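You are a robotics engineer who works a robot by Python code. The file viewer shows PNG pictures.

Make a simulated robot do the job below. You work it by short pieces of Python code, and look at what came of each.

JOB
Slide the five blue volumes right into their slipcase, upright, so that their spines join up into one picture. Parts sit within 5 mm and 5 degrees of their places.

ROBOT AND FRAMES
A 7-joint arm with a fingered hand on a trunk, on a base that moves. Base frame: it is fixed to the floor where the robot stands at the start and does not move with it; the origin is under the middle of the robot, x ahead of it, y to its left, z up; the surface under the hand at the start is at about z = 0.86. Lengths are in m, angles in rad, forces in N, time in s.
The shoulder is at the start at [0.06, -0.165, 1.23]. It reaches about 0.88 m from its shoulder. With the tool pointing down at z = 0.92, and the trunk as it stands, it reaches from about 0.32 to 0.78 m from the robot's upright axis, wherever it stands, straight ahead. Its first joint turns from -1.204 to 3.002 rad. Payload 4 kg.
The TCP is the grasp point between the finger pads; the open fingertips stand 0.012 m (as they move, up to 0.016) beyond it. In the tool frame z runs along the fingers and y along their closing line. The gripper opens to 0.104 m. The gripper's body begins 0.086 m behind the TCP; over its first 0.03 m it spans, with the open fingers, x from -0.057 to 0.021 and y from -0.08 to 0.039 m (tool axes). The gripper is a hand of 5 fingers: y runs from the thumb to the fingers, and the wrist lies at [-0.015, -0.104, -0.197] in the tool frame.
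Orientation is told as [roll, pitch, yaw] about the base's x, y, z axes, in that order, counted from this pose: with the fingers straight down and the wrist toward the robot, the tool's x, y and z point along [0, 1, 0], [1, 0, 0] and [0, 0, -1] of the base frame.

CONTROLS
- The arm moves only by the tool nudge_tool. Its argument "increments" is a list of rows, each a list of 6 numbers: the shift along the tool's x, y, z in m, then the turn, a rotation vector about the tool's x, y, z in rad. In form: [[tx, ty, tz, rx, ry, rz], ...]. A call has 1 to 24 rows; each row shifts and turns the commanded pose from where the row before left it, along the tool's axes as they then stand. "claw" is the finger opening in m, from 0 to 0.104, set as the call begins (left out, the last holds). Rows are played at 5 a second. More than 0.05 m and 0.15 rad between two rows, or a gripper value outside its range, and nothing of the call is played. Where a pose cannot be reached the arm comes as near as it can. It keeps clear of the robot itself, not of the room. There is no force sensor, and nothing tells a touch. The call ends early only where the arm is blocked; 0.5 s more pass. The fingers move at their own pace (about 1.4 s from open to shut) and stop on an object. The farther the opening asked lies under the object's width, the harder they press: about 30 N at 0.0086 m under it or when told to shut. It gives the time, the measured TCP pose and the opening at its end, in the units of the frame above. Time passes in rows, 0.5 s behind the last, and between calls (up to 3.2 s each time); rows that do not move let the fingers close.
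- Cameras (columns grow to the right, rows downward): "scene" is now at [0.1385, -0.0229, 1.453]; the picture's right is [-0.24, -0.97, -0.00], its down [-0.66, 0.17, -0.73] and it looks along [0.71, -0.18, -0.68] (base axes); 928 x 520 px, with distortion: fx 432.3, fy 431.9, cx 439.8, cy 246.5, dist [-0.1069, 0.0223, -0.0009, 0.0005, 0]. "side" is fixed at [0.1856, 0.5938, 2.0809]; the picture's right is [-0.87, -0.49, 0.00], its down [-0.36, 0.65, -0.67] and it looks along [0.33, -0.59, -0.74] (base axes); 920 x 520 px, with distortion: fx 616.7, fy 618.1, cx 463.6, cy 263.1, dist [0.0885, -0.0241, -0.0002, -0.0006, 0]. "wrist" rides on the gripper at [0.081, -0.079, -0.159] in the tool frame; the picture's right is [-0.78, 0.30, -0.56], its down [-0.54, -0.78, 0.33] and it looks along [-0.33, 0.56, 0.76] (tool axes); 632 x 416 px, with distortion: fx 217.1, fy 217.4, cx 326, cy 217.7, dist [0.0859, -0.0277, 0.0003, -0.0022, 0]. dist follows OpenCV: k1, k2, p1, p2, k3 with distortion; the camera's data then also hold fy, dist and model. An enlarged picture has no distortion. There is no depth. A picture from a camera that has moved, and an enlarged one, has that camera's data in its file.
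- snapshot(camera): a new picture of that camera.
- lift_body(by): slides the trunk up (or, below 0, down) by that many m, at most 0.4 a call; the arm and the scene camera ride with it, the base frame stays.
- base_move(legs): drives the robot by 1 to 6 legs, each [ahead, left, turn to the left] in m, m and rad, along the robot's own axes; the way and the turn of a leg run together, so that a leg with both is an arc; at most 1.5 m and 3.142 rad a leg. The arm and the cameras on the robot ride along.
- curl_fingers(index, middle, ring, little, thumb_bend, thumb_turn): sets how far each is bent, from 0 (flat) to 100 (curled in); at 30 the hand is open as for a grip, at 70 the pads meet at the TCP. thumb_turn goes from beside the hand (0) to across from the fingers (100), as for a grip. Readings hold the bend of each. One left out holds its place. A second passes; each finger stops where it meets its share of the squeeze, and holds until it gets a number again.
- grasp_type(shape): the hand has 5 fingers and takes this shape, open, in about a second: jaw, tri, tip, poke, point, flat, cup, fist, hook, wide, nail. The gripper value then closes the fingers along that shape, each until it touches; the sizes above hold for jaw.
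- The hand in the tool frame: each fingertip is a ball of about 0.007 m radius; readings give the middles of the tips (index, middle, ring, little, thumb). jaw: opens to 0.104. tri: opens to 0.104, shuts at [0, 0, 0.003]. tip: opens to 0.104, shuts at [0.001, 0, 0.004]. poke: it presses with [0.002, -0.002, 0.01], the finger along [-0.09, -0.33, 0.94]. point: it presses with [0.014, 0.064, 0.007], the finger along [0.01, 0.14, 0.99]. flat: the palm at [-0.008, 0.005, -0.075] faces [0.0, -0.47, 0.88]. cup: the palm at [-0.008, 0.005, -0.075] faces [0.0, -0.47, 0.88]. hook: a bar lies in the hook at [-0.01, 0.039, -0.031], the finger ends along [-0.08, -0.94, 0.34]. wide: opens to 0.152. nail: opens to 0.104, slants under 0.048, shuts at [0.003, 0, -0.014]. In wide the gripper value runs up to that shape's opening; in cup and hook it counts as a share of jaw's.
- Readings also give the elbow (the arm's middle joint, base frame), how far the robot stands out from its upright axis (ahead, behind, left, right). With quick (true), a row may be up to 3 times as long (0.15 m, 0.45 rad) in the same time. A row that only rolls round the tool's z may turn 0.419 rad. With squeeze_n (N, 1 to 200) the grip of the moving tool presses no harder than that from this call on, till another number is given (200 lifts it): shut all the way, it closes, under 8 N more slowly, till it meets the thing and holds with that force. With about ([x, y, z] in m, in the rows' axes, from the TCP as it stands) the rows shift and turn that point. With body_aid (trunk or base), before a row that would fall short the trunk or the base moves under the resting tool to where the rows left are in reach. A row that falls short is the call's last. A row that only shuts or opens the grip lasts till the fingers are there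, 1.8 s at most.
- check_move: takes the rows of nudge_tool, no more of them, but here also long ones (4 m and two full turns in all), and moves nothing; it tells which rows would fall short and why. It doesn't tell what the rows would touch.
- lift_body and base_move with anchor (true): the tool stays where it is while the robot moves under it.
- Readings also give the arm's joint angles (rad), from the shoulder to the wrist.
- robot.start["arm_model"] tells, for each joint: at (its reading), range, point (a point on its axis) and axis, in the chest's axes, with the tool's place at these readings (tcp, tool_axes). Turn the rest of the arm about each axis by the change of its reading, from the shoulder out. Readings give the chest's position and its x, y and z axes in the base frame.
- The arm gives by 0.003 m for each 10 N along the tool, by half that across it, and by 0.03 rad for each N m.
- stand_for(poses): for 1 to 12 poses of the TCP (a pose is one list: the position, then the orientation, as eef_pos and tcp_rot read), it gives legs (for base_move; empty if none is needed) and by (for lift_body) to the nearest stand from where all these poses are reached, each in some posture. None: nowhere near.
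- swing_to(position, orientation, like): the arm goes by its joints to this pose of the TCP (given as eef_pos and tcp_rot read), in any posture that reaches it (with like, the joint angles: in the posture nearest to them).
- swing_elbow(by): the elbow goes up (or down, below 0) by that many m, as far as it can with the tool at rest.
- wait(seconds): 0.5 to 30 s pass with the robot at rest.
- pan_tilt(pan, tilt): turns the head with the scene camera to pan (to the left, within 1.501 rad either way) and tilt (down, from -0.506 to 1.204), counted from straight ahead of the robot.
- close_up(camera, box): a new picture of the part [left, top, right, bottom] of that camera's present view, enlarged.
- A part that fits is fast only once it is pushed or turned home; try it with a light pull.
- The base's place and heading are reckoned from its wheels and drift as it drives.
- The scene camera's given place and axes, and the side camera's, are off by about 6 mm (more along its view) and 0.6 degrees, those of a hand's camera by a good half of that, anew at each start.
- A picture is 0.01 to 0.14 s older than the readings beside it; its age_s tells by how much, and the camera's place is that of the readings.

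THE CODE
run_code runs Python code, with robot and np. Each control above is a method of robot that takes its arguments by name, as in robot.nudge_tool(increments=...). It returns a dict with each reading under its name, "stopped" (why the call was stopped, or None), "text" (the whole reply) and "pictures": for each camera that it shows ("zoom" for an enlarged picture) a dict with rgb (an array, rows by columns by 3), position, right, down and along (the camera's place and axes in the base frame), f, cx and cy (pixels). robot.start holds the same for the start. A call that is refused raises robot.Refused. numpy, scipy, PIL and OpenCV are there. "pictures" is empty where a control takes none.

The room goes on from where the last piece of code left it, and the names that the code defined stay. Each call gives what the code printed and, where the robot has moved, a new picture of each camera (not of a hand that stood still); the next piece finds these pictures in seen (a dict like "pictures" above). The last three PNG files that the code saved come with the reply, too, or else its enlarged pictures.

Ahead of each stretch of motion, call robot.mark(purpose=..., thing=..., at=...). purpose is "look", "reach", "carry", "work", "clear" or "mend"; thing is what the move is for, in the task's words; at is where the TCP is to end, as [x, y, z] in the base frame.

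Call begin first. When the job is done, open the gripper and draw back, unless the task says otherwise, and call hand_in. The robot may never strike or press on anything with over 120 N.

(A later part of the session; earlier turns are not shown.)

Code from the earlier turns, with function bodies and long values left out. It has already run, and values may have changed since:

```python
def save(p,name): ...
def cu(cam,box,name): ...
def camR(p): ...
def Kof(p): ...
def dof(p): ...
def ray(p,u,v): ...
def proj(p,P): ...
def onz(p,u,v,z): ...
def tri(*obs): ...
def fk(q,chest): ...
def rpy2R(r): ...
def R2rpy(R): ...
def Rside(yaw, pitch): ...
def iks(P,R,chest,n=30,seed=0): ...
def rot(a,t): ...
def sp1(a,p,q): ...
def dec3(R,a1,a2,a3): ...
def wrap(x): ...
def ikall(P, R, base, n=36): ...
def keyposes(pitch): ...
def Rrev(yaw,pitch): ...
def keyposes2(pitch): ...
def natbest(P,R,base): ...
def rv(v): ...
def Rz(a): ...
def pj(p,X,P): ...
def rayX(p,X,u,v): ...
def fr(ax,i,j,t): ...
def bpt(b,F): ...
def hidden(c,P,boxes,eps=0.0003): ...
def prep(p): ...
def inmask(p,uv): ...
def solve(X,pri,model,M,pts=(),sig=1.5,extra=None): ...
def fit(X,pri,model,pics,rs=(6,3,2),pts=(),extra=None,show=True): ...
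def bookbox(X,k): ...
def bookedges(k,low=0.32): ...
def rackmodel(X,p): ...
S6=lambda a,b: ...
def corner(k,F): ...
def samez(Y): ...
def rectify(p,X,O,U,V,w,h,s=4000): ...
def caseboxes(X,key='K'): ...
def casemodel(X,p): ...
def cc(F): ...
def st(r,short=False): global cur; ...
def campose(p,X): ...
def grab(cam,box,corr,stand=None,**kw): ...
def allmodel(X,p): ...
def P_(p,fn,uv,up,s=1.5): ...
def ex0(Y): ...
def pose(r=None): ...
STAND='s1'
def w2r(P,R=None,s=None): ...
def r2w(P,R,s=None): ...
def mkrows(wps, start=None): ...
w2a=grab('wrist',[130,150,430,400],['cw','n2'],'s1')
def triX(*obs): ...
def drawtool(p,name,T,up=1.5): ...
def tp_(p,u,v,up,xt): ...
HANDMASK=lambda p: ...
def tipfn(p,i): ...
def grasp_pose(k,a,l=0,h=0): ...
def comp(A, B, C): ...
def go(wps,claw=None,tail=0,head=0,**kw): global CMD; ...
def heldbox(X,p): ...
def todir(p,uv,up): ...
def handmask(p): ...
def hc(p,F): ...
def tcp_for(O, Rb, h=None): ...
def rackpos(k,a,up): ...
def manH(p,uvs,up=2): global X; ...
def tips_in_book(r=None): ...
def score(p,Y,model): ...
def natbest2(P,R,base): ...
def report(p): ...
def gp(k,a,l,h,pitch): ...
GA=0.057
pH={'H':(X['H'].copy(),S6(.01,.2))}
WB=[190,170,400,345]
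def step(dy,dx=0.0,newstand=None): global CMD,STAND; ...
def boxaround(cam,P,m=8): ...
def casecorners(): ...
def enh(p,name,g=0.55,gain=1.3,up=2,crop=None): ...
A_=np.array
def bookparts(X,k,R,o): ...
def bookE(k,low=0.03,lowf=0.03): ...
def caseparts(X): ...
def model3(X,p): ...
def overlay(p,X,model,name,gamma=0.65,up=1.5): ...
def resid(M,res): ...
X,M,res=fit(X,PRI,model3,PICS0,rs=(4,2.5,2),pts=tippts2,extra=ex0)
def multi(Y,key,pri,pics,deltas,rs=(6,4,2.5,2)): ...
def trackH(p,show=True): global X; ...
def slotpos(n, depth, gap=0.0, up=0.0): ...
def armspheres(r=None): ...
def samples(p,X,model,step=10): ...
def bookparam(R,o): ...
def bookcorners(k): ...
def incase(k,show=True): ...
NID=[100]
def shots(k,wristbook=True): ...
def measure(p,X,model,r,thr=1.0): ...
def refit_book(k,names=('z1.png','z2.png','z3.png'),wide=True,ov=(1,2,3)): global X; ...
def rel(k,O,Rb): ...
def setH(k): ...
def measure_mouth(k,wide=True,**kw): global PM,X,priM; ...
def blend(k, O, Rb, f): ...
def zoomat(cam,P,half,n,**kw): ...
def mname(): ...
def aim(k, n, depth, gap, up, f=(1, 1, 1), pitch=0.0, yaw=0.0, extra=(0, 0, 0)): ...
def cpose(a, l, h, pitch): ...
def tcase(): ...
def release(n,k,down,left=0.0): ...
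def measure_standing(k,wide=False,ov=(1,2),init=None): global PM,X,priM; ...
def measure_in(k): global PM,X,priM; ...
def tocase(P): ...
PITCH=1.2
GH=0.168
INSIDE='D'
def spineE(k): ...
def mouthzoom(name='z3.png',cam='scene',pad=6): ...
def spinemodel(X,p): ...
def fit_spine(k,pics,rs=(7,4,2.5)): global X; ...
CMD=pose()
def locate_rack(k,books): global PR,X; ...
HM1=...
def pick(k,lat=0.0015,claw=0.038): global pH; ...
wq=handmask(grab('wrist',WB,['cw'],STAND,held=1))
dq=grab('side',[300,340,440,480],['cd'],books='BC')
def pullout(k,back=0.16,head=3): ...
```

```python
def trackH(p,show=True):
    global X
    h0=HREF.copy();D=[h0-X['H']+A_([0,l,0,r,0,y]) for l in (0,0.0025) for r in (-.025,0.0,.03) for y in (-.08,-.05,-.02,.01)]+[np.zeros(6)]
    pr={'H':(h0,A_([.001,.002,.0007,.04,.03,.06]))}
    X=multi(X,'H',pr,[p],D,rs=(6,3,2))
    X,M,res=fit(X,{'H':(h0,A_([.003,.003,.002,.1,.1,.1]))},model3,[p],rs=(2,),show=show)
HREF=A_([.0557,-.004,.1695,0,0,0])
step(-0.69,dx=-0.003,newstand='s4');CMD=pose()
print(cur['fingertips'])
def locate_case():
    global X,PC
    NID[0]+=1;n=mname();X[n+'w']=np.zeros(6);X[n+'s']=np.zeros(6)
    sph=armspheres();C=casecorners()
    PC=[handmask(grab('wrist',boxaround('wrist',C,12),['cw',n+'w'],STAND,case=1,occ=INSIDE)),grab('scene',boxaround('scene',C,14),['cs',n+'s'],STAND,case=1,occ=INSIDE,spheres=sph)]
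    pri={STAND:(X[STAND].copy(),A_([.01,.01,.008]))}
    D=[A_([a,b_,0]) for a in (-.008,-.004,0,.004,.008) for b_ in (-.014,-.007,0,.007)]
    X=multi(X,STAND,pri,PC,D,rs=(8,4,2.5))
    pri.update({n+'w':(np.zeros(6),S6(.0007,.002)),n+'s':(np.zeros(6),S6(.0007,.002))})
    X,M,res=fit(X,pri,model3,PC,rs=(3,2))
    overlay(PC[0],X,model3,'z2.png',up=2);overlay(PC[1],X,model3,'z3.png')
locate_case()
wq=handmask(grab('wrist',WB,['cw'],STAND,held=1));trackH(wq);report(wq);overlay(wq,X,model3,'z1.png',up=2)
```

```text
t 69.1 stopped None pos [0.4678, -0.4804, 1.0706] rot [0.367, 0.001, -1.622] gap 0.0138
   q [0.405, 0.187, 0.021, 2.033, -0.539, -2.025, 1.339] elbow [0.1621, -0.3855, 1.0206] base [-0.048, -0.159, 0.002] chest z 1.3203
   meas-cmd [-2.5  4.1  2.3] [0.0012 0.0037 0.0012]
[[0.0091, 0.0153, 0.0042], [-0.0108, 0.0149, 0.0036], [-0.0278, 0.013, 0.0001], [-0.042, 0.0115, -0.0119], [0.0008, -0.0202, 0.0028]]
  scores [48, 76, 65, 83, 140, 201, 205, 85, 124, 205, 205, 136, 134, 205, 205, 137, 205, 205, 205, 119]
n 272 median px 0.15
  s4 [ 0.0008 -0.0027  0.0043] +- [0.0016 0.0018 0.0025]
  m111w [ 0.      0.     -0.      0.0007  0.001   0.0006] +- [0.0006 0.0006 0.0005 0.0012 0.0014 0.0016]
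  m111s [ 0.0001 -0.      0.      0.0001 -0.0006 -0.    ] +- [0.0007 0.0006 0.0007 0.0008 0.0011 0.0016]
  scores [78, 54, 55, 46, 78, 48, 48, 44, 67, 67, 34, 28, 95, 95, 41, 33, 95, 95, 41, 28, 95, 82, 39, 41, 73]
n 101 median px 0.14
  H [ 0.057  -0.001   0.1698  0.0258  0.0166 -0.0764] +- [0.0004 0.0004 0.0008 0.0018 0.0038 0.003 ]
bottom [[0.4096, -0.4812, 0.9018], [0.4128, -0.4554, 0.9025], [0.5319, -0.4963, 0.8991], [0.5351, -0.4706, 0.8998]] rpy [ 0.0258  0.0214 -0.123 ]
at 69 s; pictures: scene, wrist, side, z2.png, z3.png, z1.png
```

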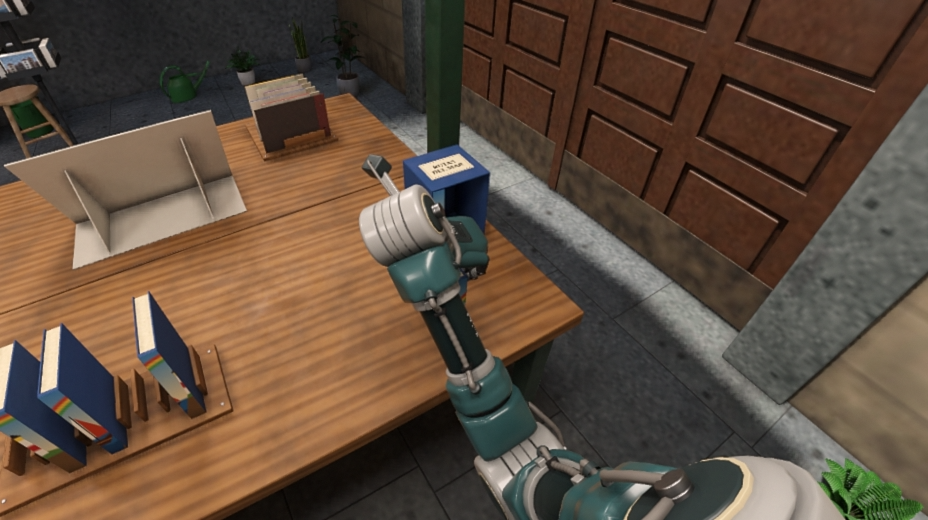

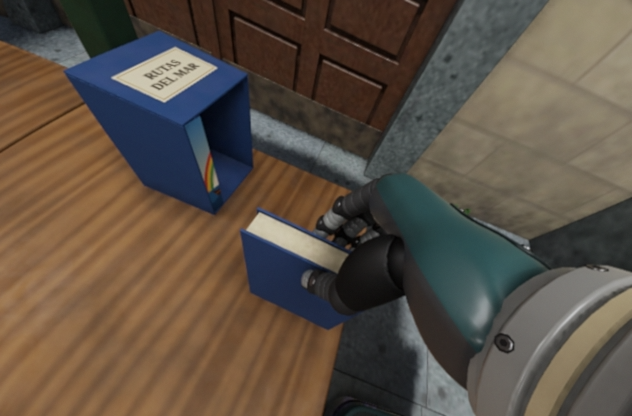

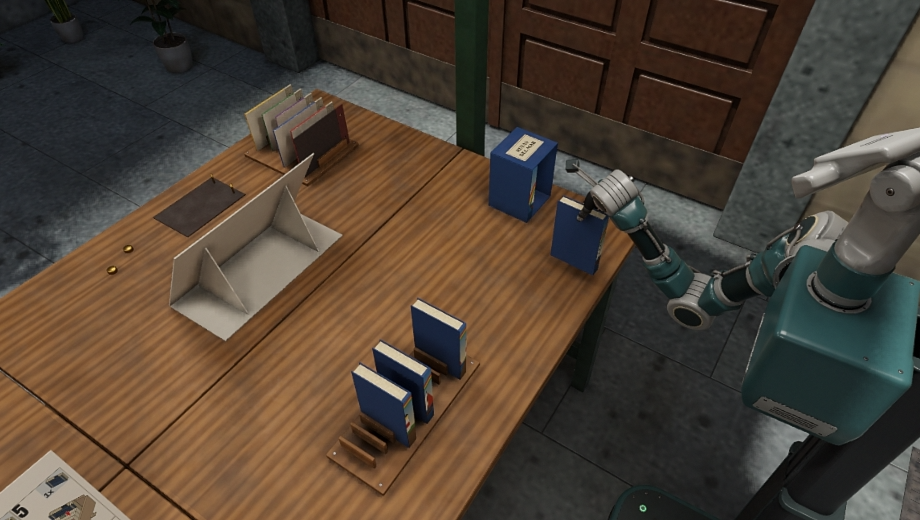

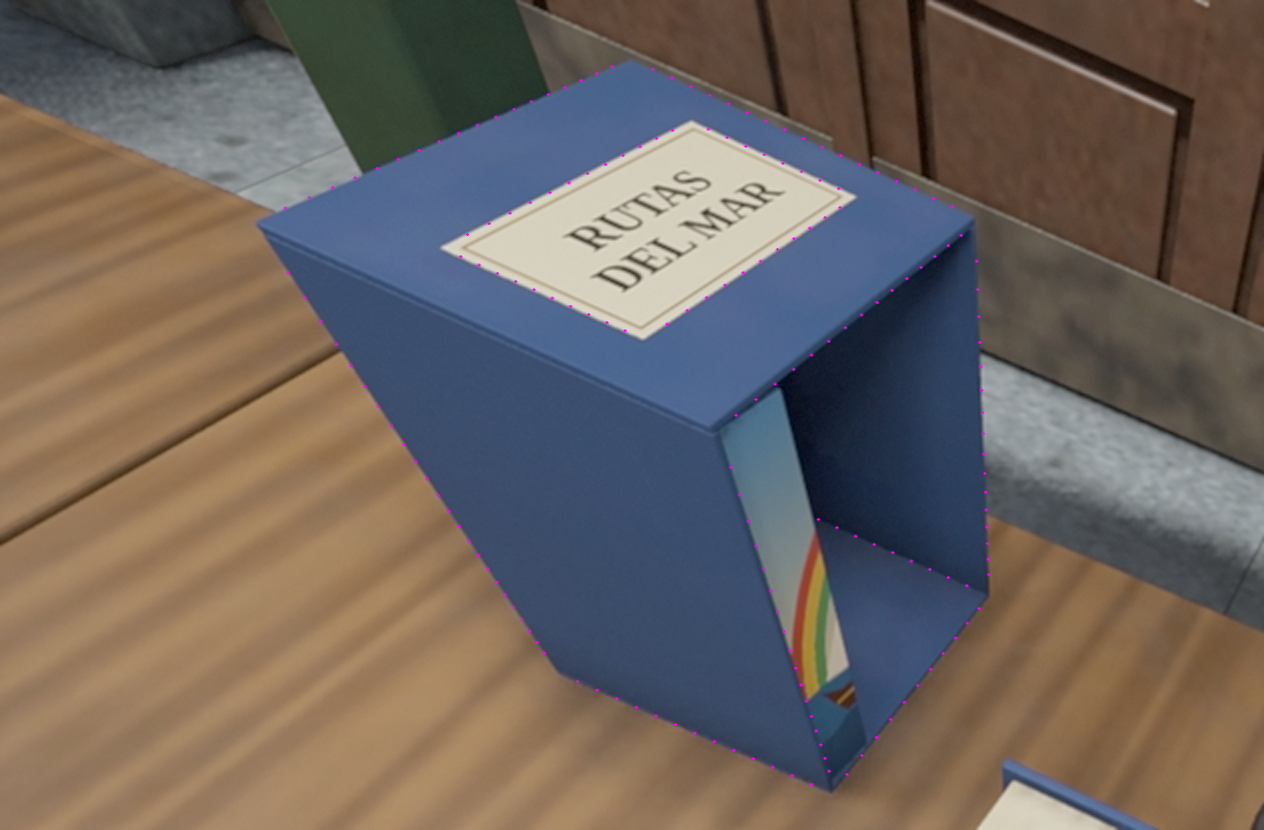

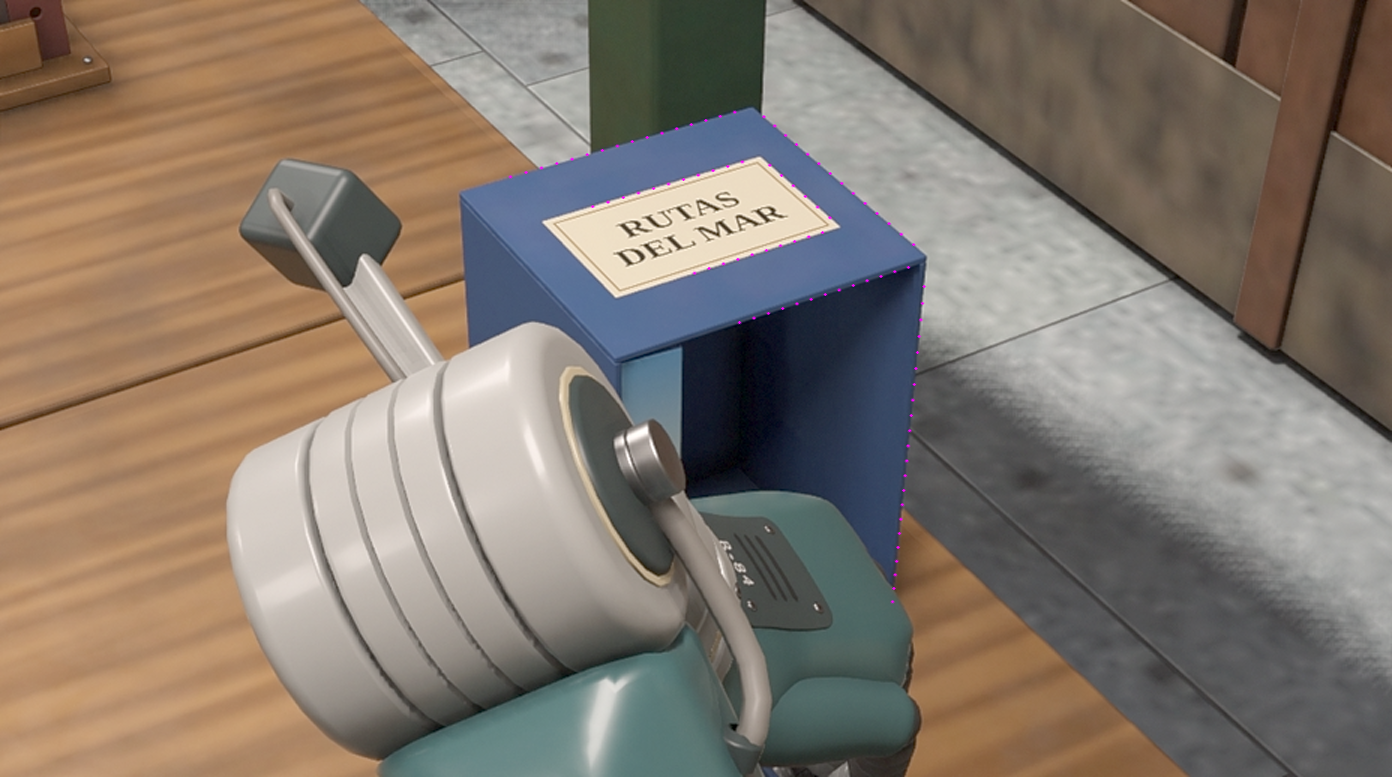

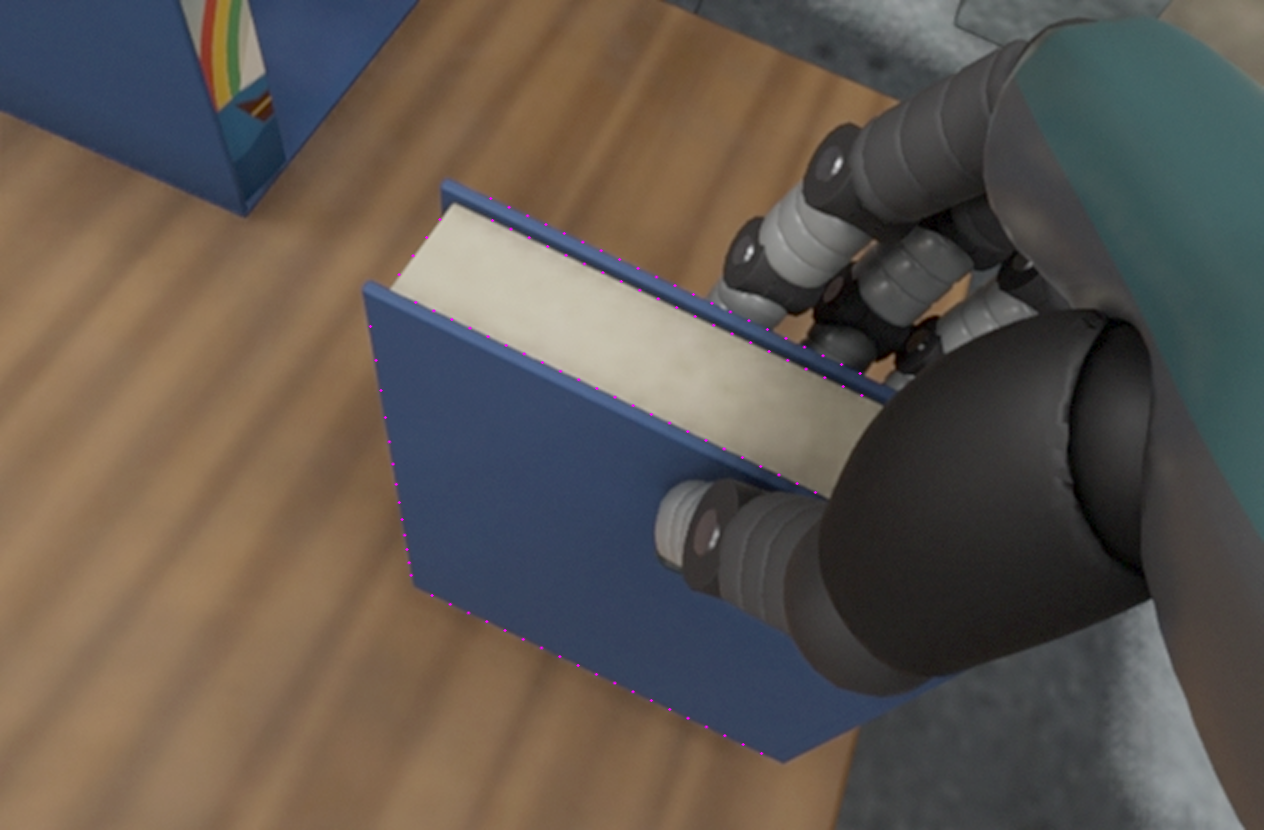

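```python
def slotpose(n,depth,gap,up,pitch=0.0,yaw=0.0):
    O,Rb=slotpos(n,depth,gap,up);m=A_([X['dim'][0],0,0]);Rn=Rb@rv([0,pitch,yaw]);return O+Rb@m-Rn@m,Rn
def approach(n,gap=0.003):
    go([(*tcp_for(*slotpose(n,-0.035,gap-0.012,0.008,0.02)),0.033),(*tcp_for(*slotpose(n,-0.016,gap-0.001,0.001,0.022)),0.012),(*tcp_for(*slotpose(n,-0.011,gap,0.0005,0.022)),0.006)],tail=1)
    print(cur['fingertips'])
approach(1)
_=measure_mouth('A',ov=(1,2))
```

```text
t 71.2 stopped None pos [0.5731, -0.6225, 1.0347] rot [0.367, -0.024, -1.585] gap 0.0149
   q [0.6, 0.344, 0.169, 1.452, -0.367, -1.581, 1.309] elbow [0.2096, -0.438, 1.0688] base [-0.048, -0.1591, 0.002] chest z 1.3204
   err mm [-1.6  1.   0.4] rad [ 0.0006 -0.0026 -0.005 ] rows 9
[[0.0016, 0.0168, 0.0037], [-0.0113, 0.0147, 0.0032], [-0.0269, 0.0115, -0.0008], [-0.042, 0.0115, -0.0119], [0.0005, -0.0185, 0.0033]]
  scores [227, 242, 229, 225, 239, 231, 228]
n 626 median px 0.3
  m112w [ 0.0011 -0.0009  0.0011  0.0001  0.0005  0.0012] +- [0.0003 0.0003 0.0003 0.0009 0.0012 0.0014]
  m112s [ 0.0002  0.     -0.      0.0001 -0.0006  0.0002] +- [0.0009 0.0009 0.001  0.001  0.0009 0.0019]
  m112d [ 0.0001  0.      0.0001  0.     -0.0002 -0.0001] +- [0.0004 0.0004 0.0005 0.0003 0.0003 0.0005]
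  A [ 0.5146 -0.6081  0.8636 -0.1998  0.0218  0.0237] +- [0.0004 0.0006 0.0007 0.0039 0.0021 0.003 ]
A depth fore bot/top -15.8 -11.9 | spine out bot/top 138.2 134.3
   left face from left wall: fore bot/top 34.2 38.7 spine bot/top 19.7 24.2
   floor gap fore/spine -1.9 1.0 ; ceiling gap fore 4.5 ; yaw -0.1183 roll 0.0218 pitch 0.0237
H [ 0.0595  0.0018  0.1726  0.0483  0.0201 -0.1896]
at 71 s; pictures: scene, wrist, side, z1.png, z2.png
```

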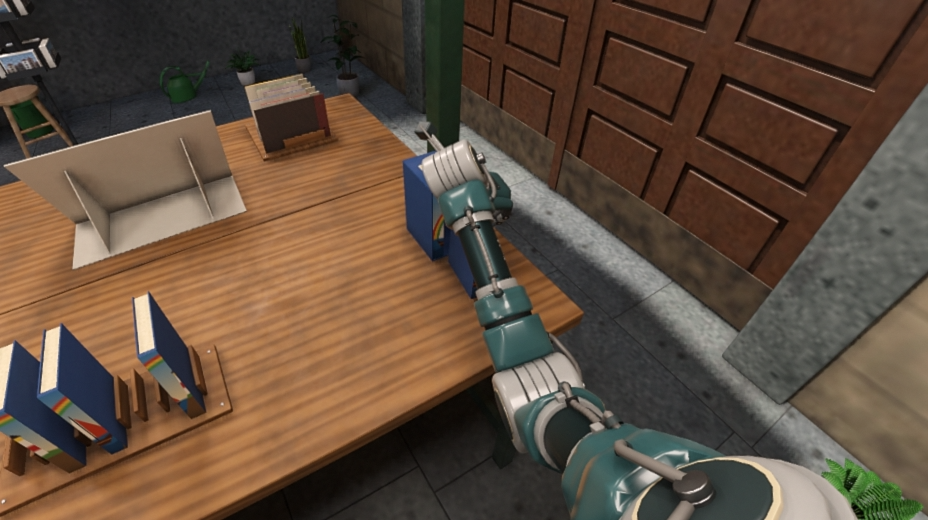

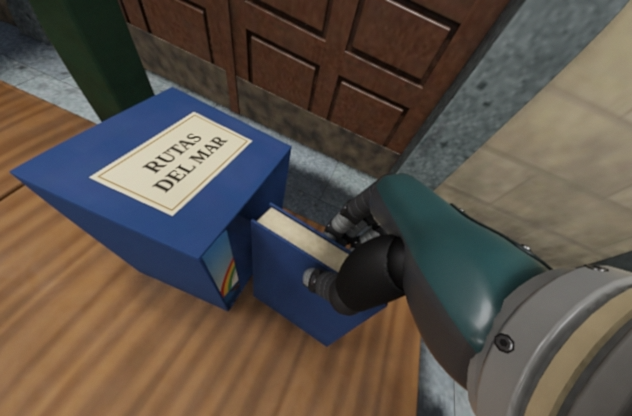

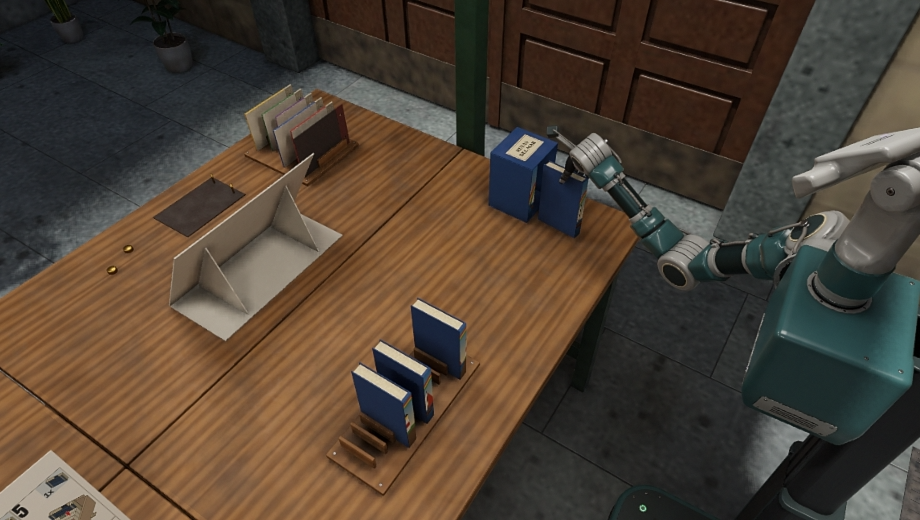

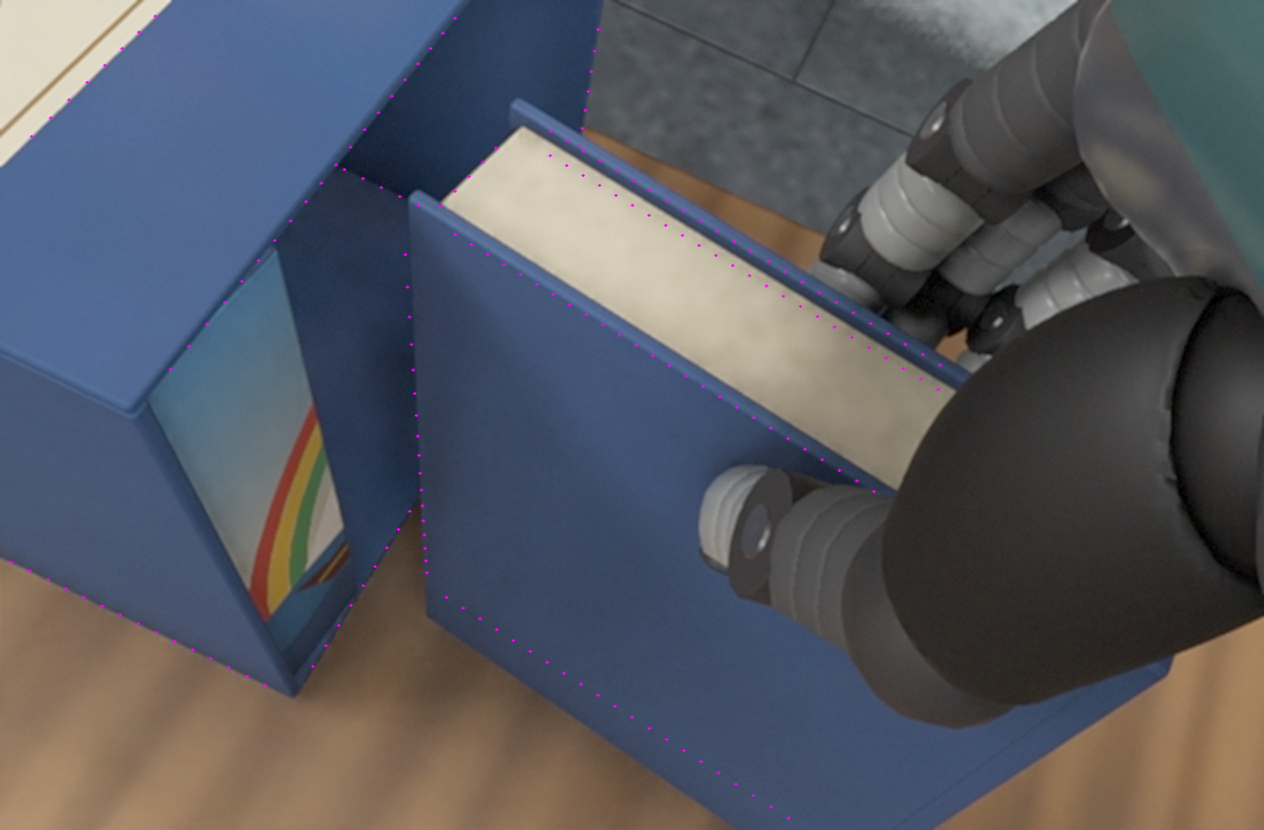

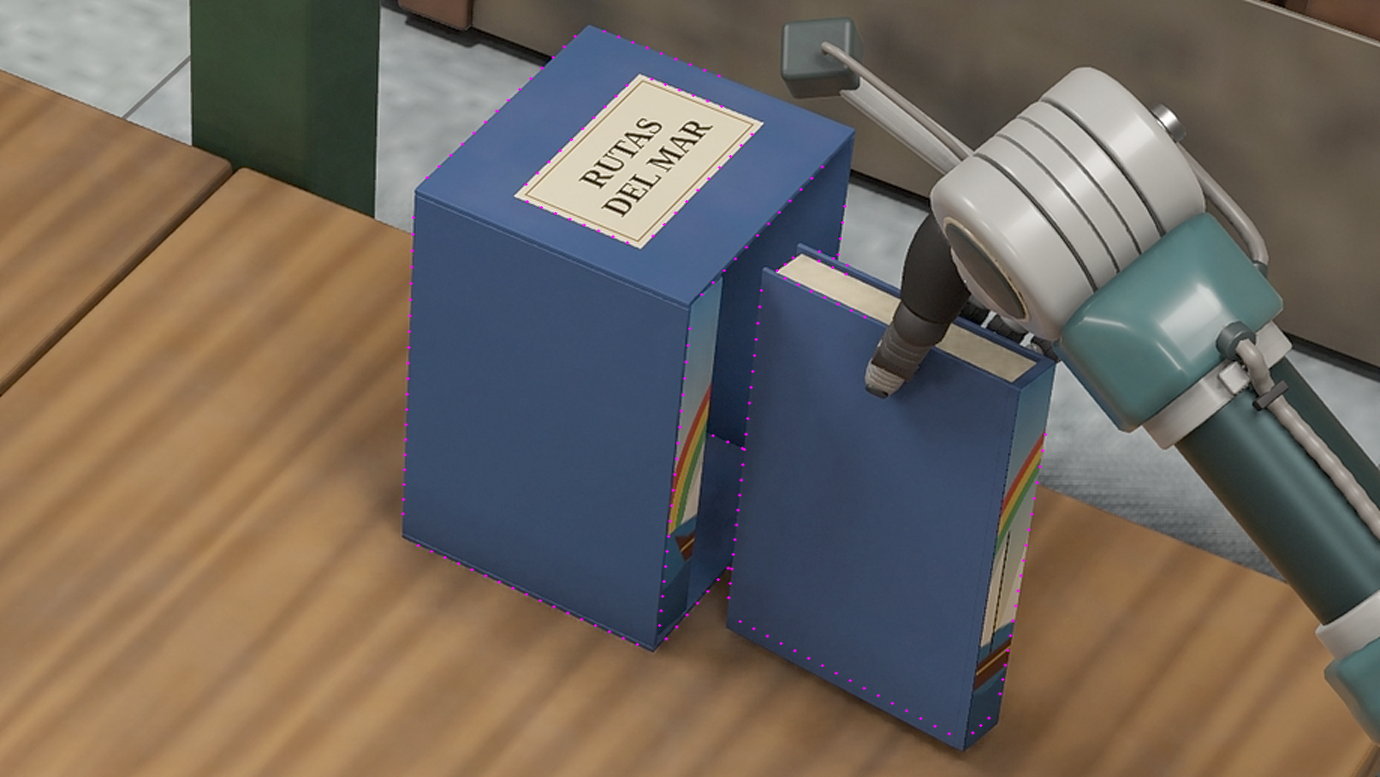

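```python
def manB(k,items):
    global X
    pts=[P_(PM[i],corner(k,F),uv,2 if PM[i]['rgb'].shape[1]<700 else 1.5) for i,F,uv in items]
    X,_,_=solve(X,{k:(X[k].copy(),A_([.02,.02,.02,.2,.2,.2]))},model3,[],pts)
    r=refit_book(k,wide=False,ov=(1,2));setH(k);return r
_=manB('A',[(1,(1,1,1),(408,197)),(1,(1,0,1),(517,97)),(1,(1,1,0),(426,614)),(2,(1,1,1),(762,268)),(2,(1,1,0),(726,627)),(2,(0,1,0),(965,752)),(2,(0,0,0),(997,724)),(2,(0,1,1),(1019,388))])
print(tips_in_book())
```

```text
scores [299]
n 673 median px 0.29
  m112w [ 0.0009 -0.0005  0.0011 -0.0005  0.0001 -0.0004] +- [0.0003 0.0003 0.0003 0.0009 0.0012 0.0013]
  m112s [ 0.0002  0.     -0.      0.0001 -0.0006  0.0002] +- [0.0009 0.0009 0.001  0.001  0.0009 0.0019]
  m112d [ 0.0002 -0.      0.0001  0.     -0.0002  0.    ] +- [0.0004 0.0004 0.0005 0.0003 0.0003 0.0005]
  A [ 0.512  -0.5971  0.8677 -0.2274  0.0722  0.0553] +- [0.0003 0.0005 0.0005 0.0029 0.0016 0.0027]
A depth fore bot/top -19.8 -11.7 | spine out bot/top 141.7 133.5
   left face from left wall: fore bot/top 26.7 41.3 spine bot/top 9.0 23.6
   floor gap fore/spine -1.6 5.2 ; ceiling gap fore 4.9 ; yaw -0.1459 roll 0.0722 pitch 0.0553
H [ 0.0593  0.0018  0.1708  0.1022  0.0461 -0.2166]
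[[ 0.0658 -0.0142  0.1698]
 [ 0.0537 -0.0152  0.165 ]
 [ 0.0375 -0.0157  0.1622]
 [ 0.0196 -0.0192  0.1664]
 [ 0.0571  0.0199  0.166 ]]
at 71 s; pictures: z1.png, z2.png
```

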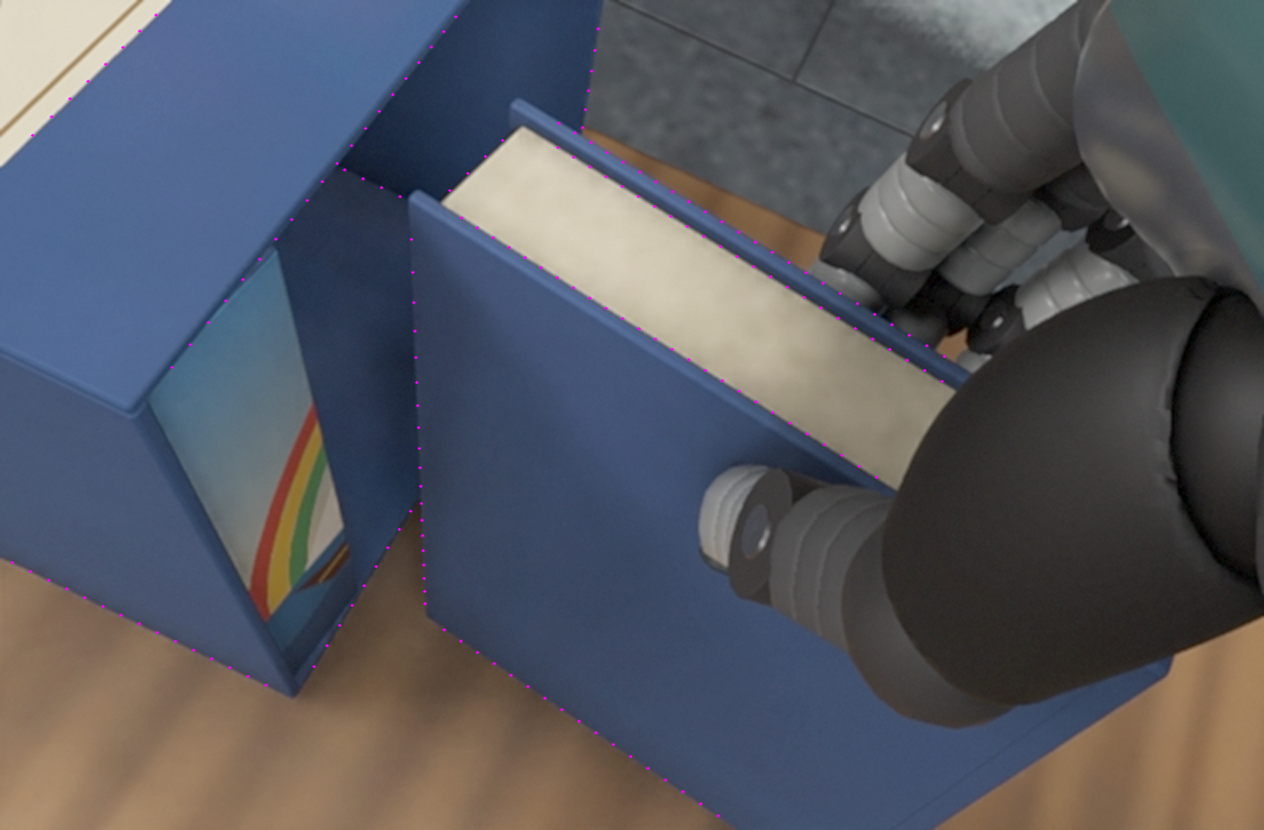

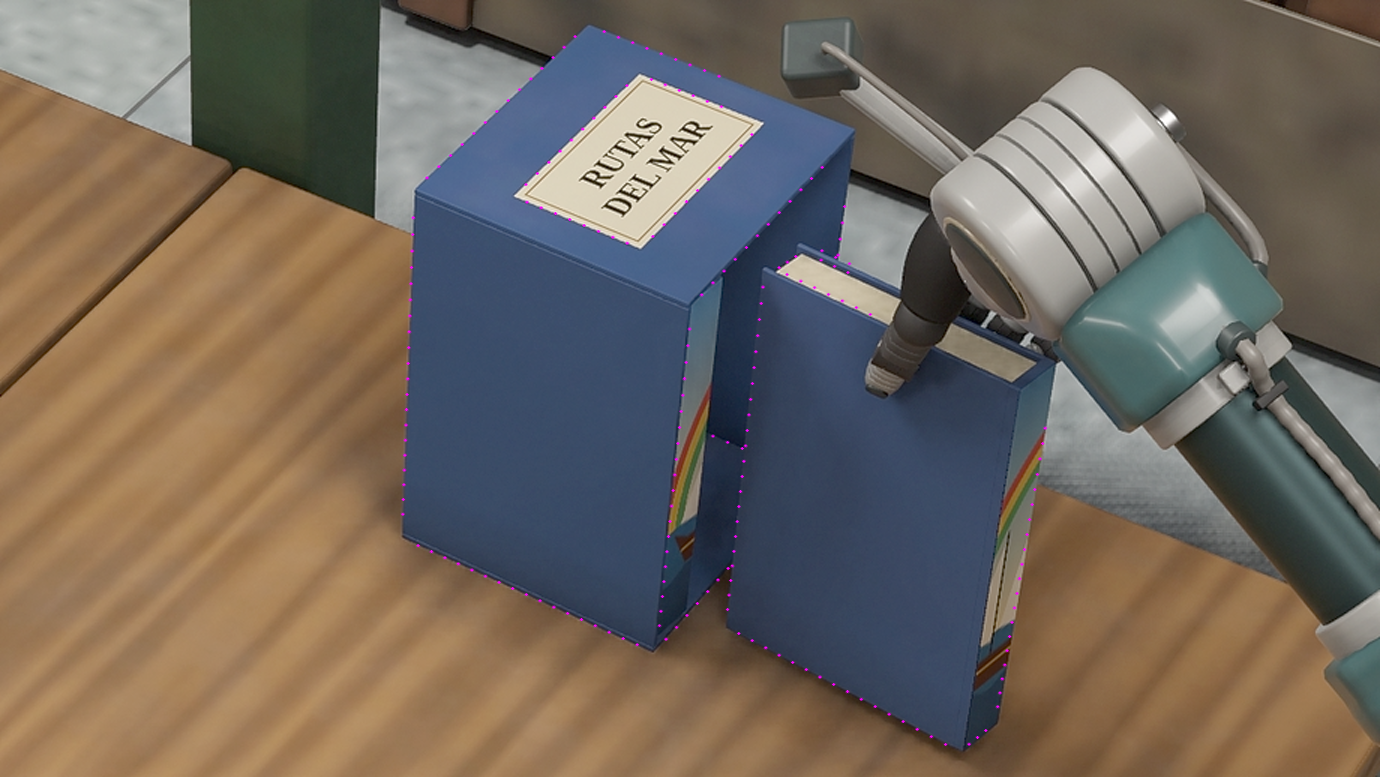

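```python
t=aim('A',1,-0.013,0.003,0.003,f=(0.75,0.7,0.7),pitch=0.02);print((t[0]-CMD[0])*1e3)
robot.mark(purpose='mend',thing='second blue volume',at=list(t[0]))
go([(CMD[0]+[0,0,0.004],CMD[1],0.004),(*t,0.002)],tail=1)
print(cur['fingertips'])
def measure_mouth(k,wide=True,**kw):
    global X,PM,priM,HREF
    wq=handmask(grab('wrist',WB,['cw'],STAND,held=1));h0=X['H'].copy()
    if wide:
        D=[A_([0,-0.02*y,0,-0.55*y+r,-0.2*y,y]) for y in (-.12,-.08,-.04,0,.04,.08,.12) for r in (-.02,0,.02)]
        X=multi(X,'H',{'H':(h0,A_([.002,.003,.001,.06,.04,.1]))},[wq],D,rs=(7,4,2))
    b=heldbox(X,{'reading':cur,'stand':STAND});X[k]=bookparam(b[0],b[1])
    PM,priM,n=shots(k)
    only=[dict(p,books='',occ=p['occ']+k) for p in PM]
    X,_,_=fit(X,priM,model3,only,rs=(7,4,2.5),show=False)
    r=refit_book(k,wide=True,**kw);setH(k);return r
_=measure_mouth('A',ov=(1,2))
```

```text
[3.5302 1.2718 3.5632]
t 72.3 stopped None pos [0.5776, -0.622, 1.0365] rot [0.374, -0.085, -1.476] gap 0.0149
   q [0.56, 0.363, 0.154, 1.492, -0.33, -1.511, 1.241] elbow [0.1966, -0.4463, 1.0623] base [-0.0479, -0.1591, 0.002] chest z 1.3202
   err mm [-0.7  0.2 -1.4] rad [-0.0025  0.0036  0.0016] rows 4
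[[0.001, 0.0169, 0.0044], [-0.0113, 0.0147, 0.0032], [-0.0269, 0.0115, -0.0008], [-0.0411, 0.0109, -0.0136], [-0.0002, -0.0176, 0.0034]]
  scores [25, 26, 30, 50, 30, 30, 51, 52, 41, 61, 81, 81, 70, 75, 94, 68, 71, 94, 57, 54, 43]
  scores [336, 336, 336, 336, 336, 336, 336]
n 681 median px 0.23
  m113w [ 0.0004 -0.001   0.0008 -0.0004 -0.      0.0003] +- [0.0002 0.0003 0.0002 0.0009 0.001  0.001 ]
  m113s [ 0.0002  0.     -0.      0.     -0.0006  0.0001] +- [0.0009 0.0009 0.001  0.001  0.0009 0.0019]
  m113d [ 0.0002 -0.0001  0.0001 -0.     -0.0002  0.0002] +- [0.0004 0.0004 0.0005 0.0003 0.0003 0.0005]
  A [ 0.5158 -0.6145  0.8665 -0.1112  0.008   0.0378] +- [0.0003 0.0004 0.0005 0.0027 0.0014 0.0026]
A depth fore bot/top -13.4 -6.5 | spine out bot/top 136.5 129.6
   left face from left wall: fore bot/top 29.5 31.2 spine bot/top 25.9 27.6
   floor gap fore/spine -0.7 4.0 ; ceiling gap fore 3.3 ; yaw -0.0297 roll 0.0080 pitch 0.0378
H [ 0.0593  0.001   0.1723  0.0963  0.0489 -0.2088]
at 72 s; pictures: scene, wrist, side, z1.png, z2.png
```

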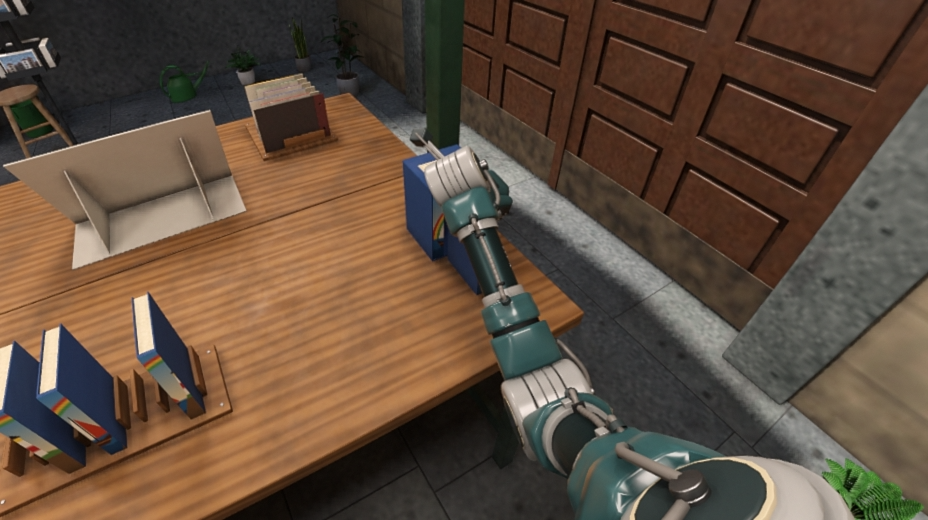

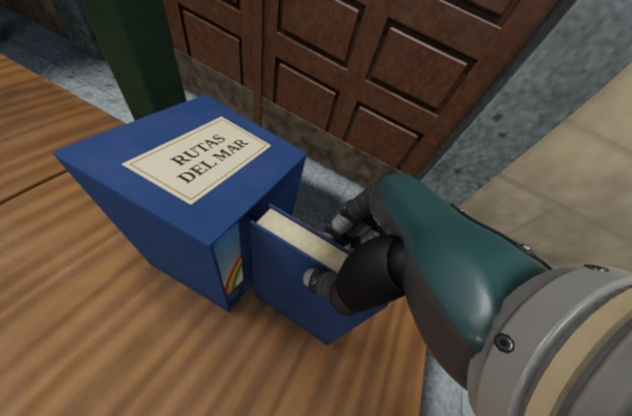

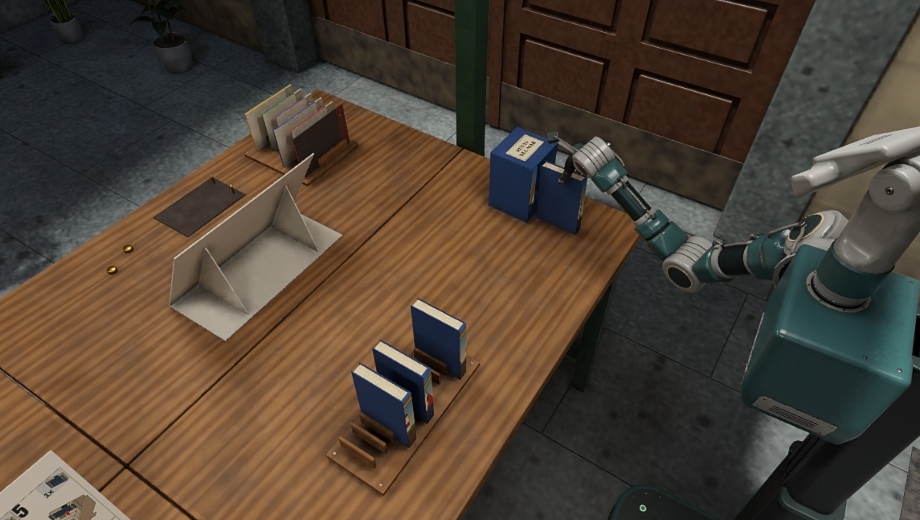

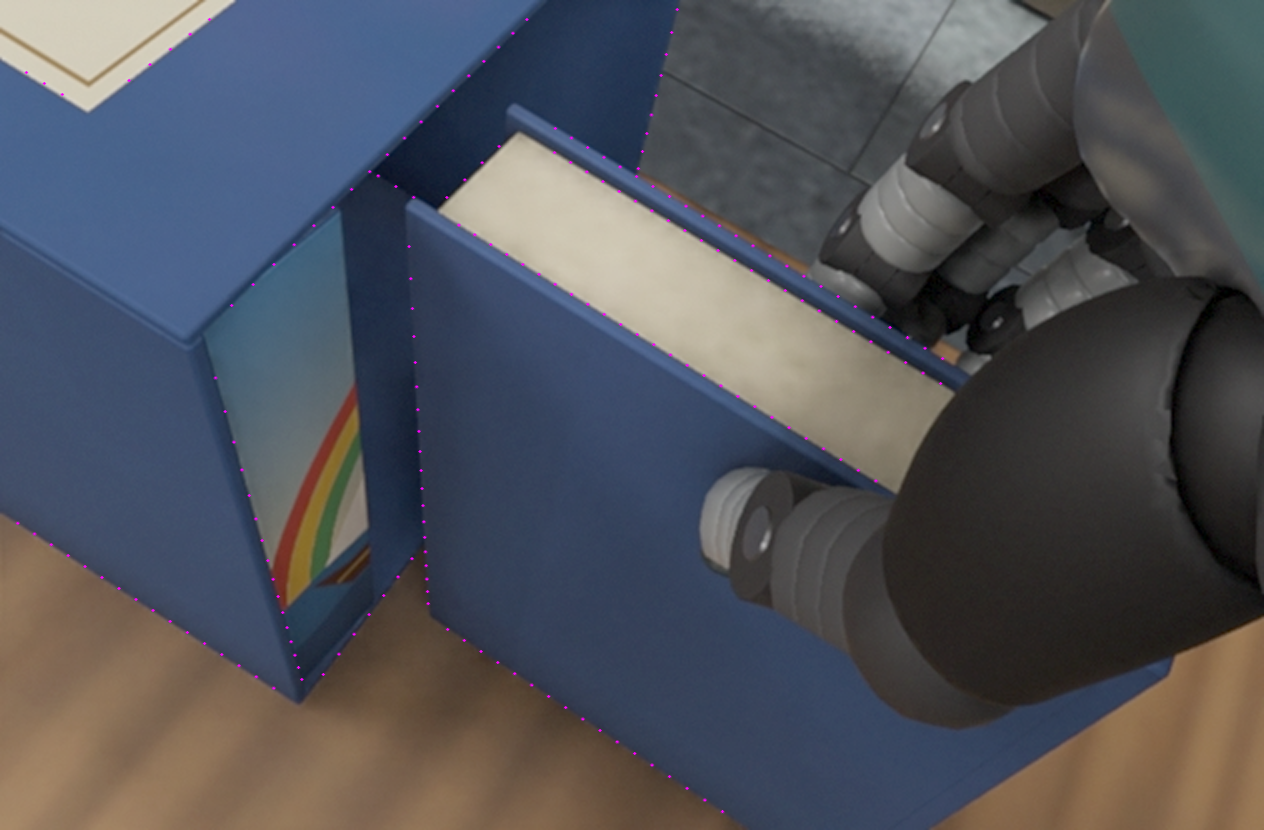

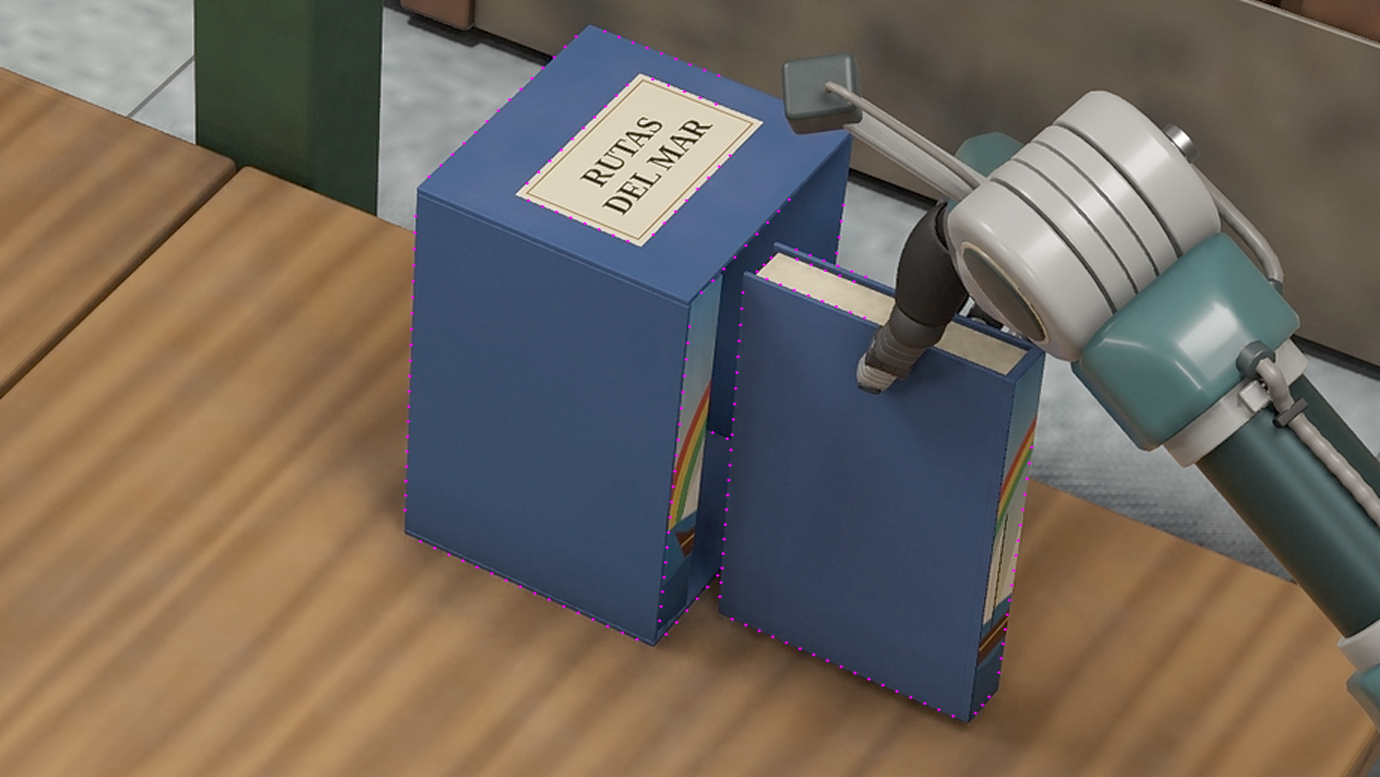

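```python
def enter(k,n,gap=0.0025):
    F=(1,1,1)
    wps=[(*aim(k,n,-0.008,gap,0.0005,F,0.025),0.005),(*aim(k,n,-0.0025,gap,0.0007,F,0.025),0.003),(*aim(k,n,-0.0015,gap,0.0021,F,0.022),0.001),(*aim(k,n,0.008,gap-0.0005,0.002,F,0.012),0.004)]
    go(wps);print(cur['fingertips'])
robot.mark(purpose='carry',thing='second blue volume',at=list(aim('A',1,0.049,0.0005,0.0)[0]))
enter('A',1)
_=measure_mouth('A',wide=False,ov=(1,2))
```

```text
t 74.1 stopped None pos [0.5942, -0.6231, 1.0371] rot [0.398, -0.092, -1.45] gap 0.0147
   q [0.585, 0.361, 0.145, 1.445, -0.326, -1.454, 1.244] elbow [0.2036, -0.4446, 1.067] base [-0.0479, -0.1591, 0.002] chest z 1.3202
   err mm [-1.  -0.8 -1.9] rad [ 0.0036  0.004  -0.    ] rows 7
[[0.0059, 0.0174, 0.0045], [-0.0105, 0.0161, 0.0044], [-0.0288, 0.0127, -0.0002], [-0.0426, 0.0121, -0.013], [0.0005, -0.0198, 0.0034]]
  scores [206, 226, 199, 220, 206, 226, 206]
n 598 median px 0.34
  m114w [ 0.0014  0.0008  0.0013 -0.0137  0.0031  0.0147] +- [0.0003 0.0003 0.0003 0.0011 0.0013 0.0012]
  m114s [ 0.0003 -0.     -0.0001 -0.0003 -0.0009  0.0002] +- [0.0009 0.0009 0.001  0.001  0.0009 0.0019]
  m114d [ 0.0002 -0.0003 -0.0001 -0.0005 -0.0004  0.0001] +- [0.0004 0.0004 0.0005 0.0003 0.0003 0.0005]
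  A [ 0.5381 -0.632   0.8659  0.0201 -0.0323  0.007 ] +- [0.0005 0.0005 0.0007 0.0042 0.0016 0.0059]
A depth fore bot/top 9.8 10.5 | spine out bot/top 112.8 112.1
   left face from left wall: fore bot/top 29.1 23.0 spine bot/top 41.6 35.5
   floor gap fore/spine 2.4 3.3 ; ceiling gap fore 0.2 ; yaw 0.1016 roll -0.0323 pitch 0.0070
H [ 0.0585  0.002   0.1718  0.0586  0.0407 -0.1053]
at 74 s; pictures: scene, wrist, side, z1.png, z2.png
```

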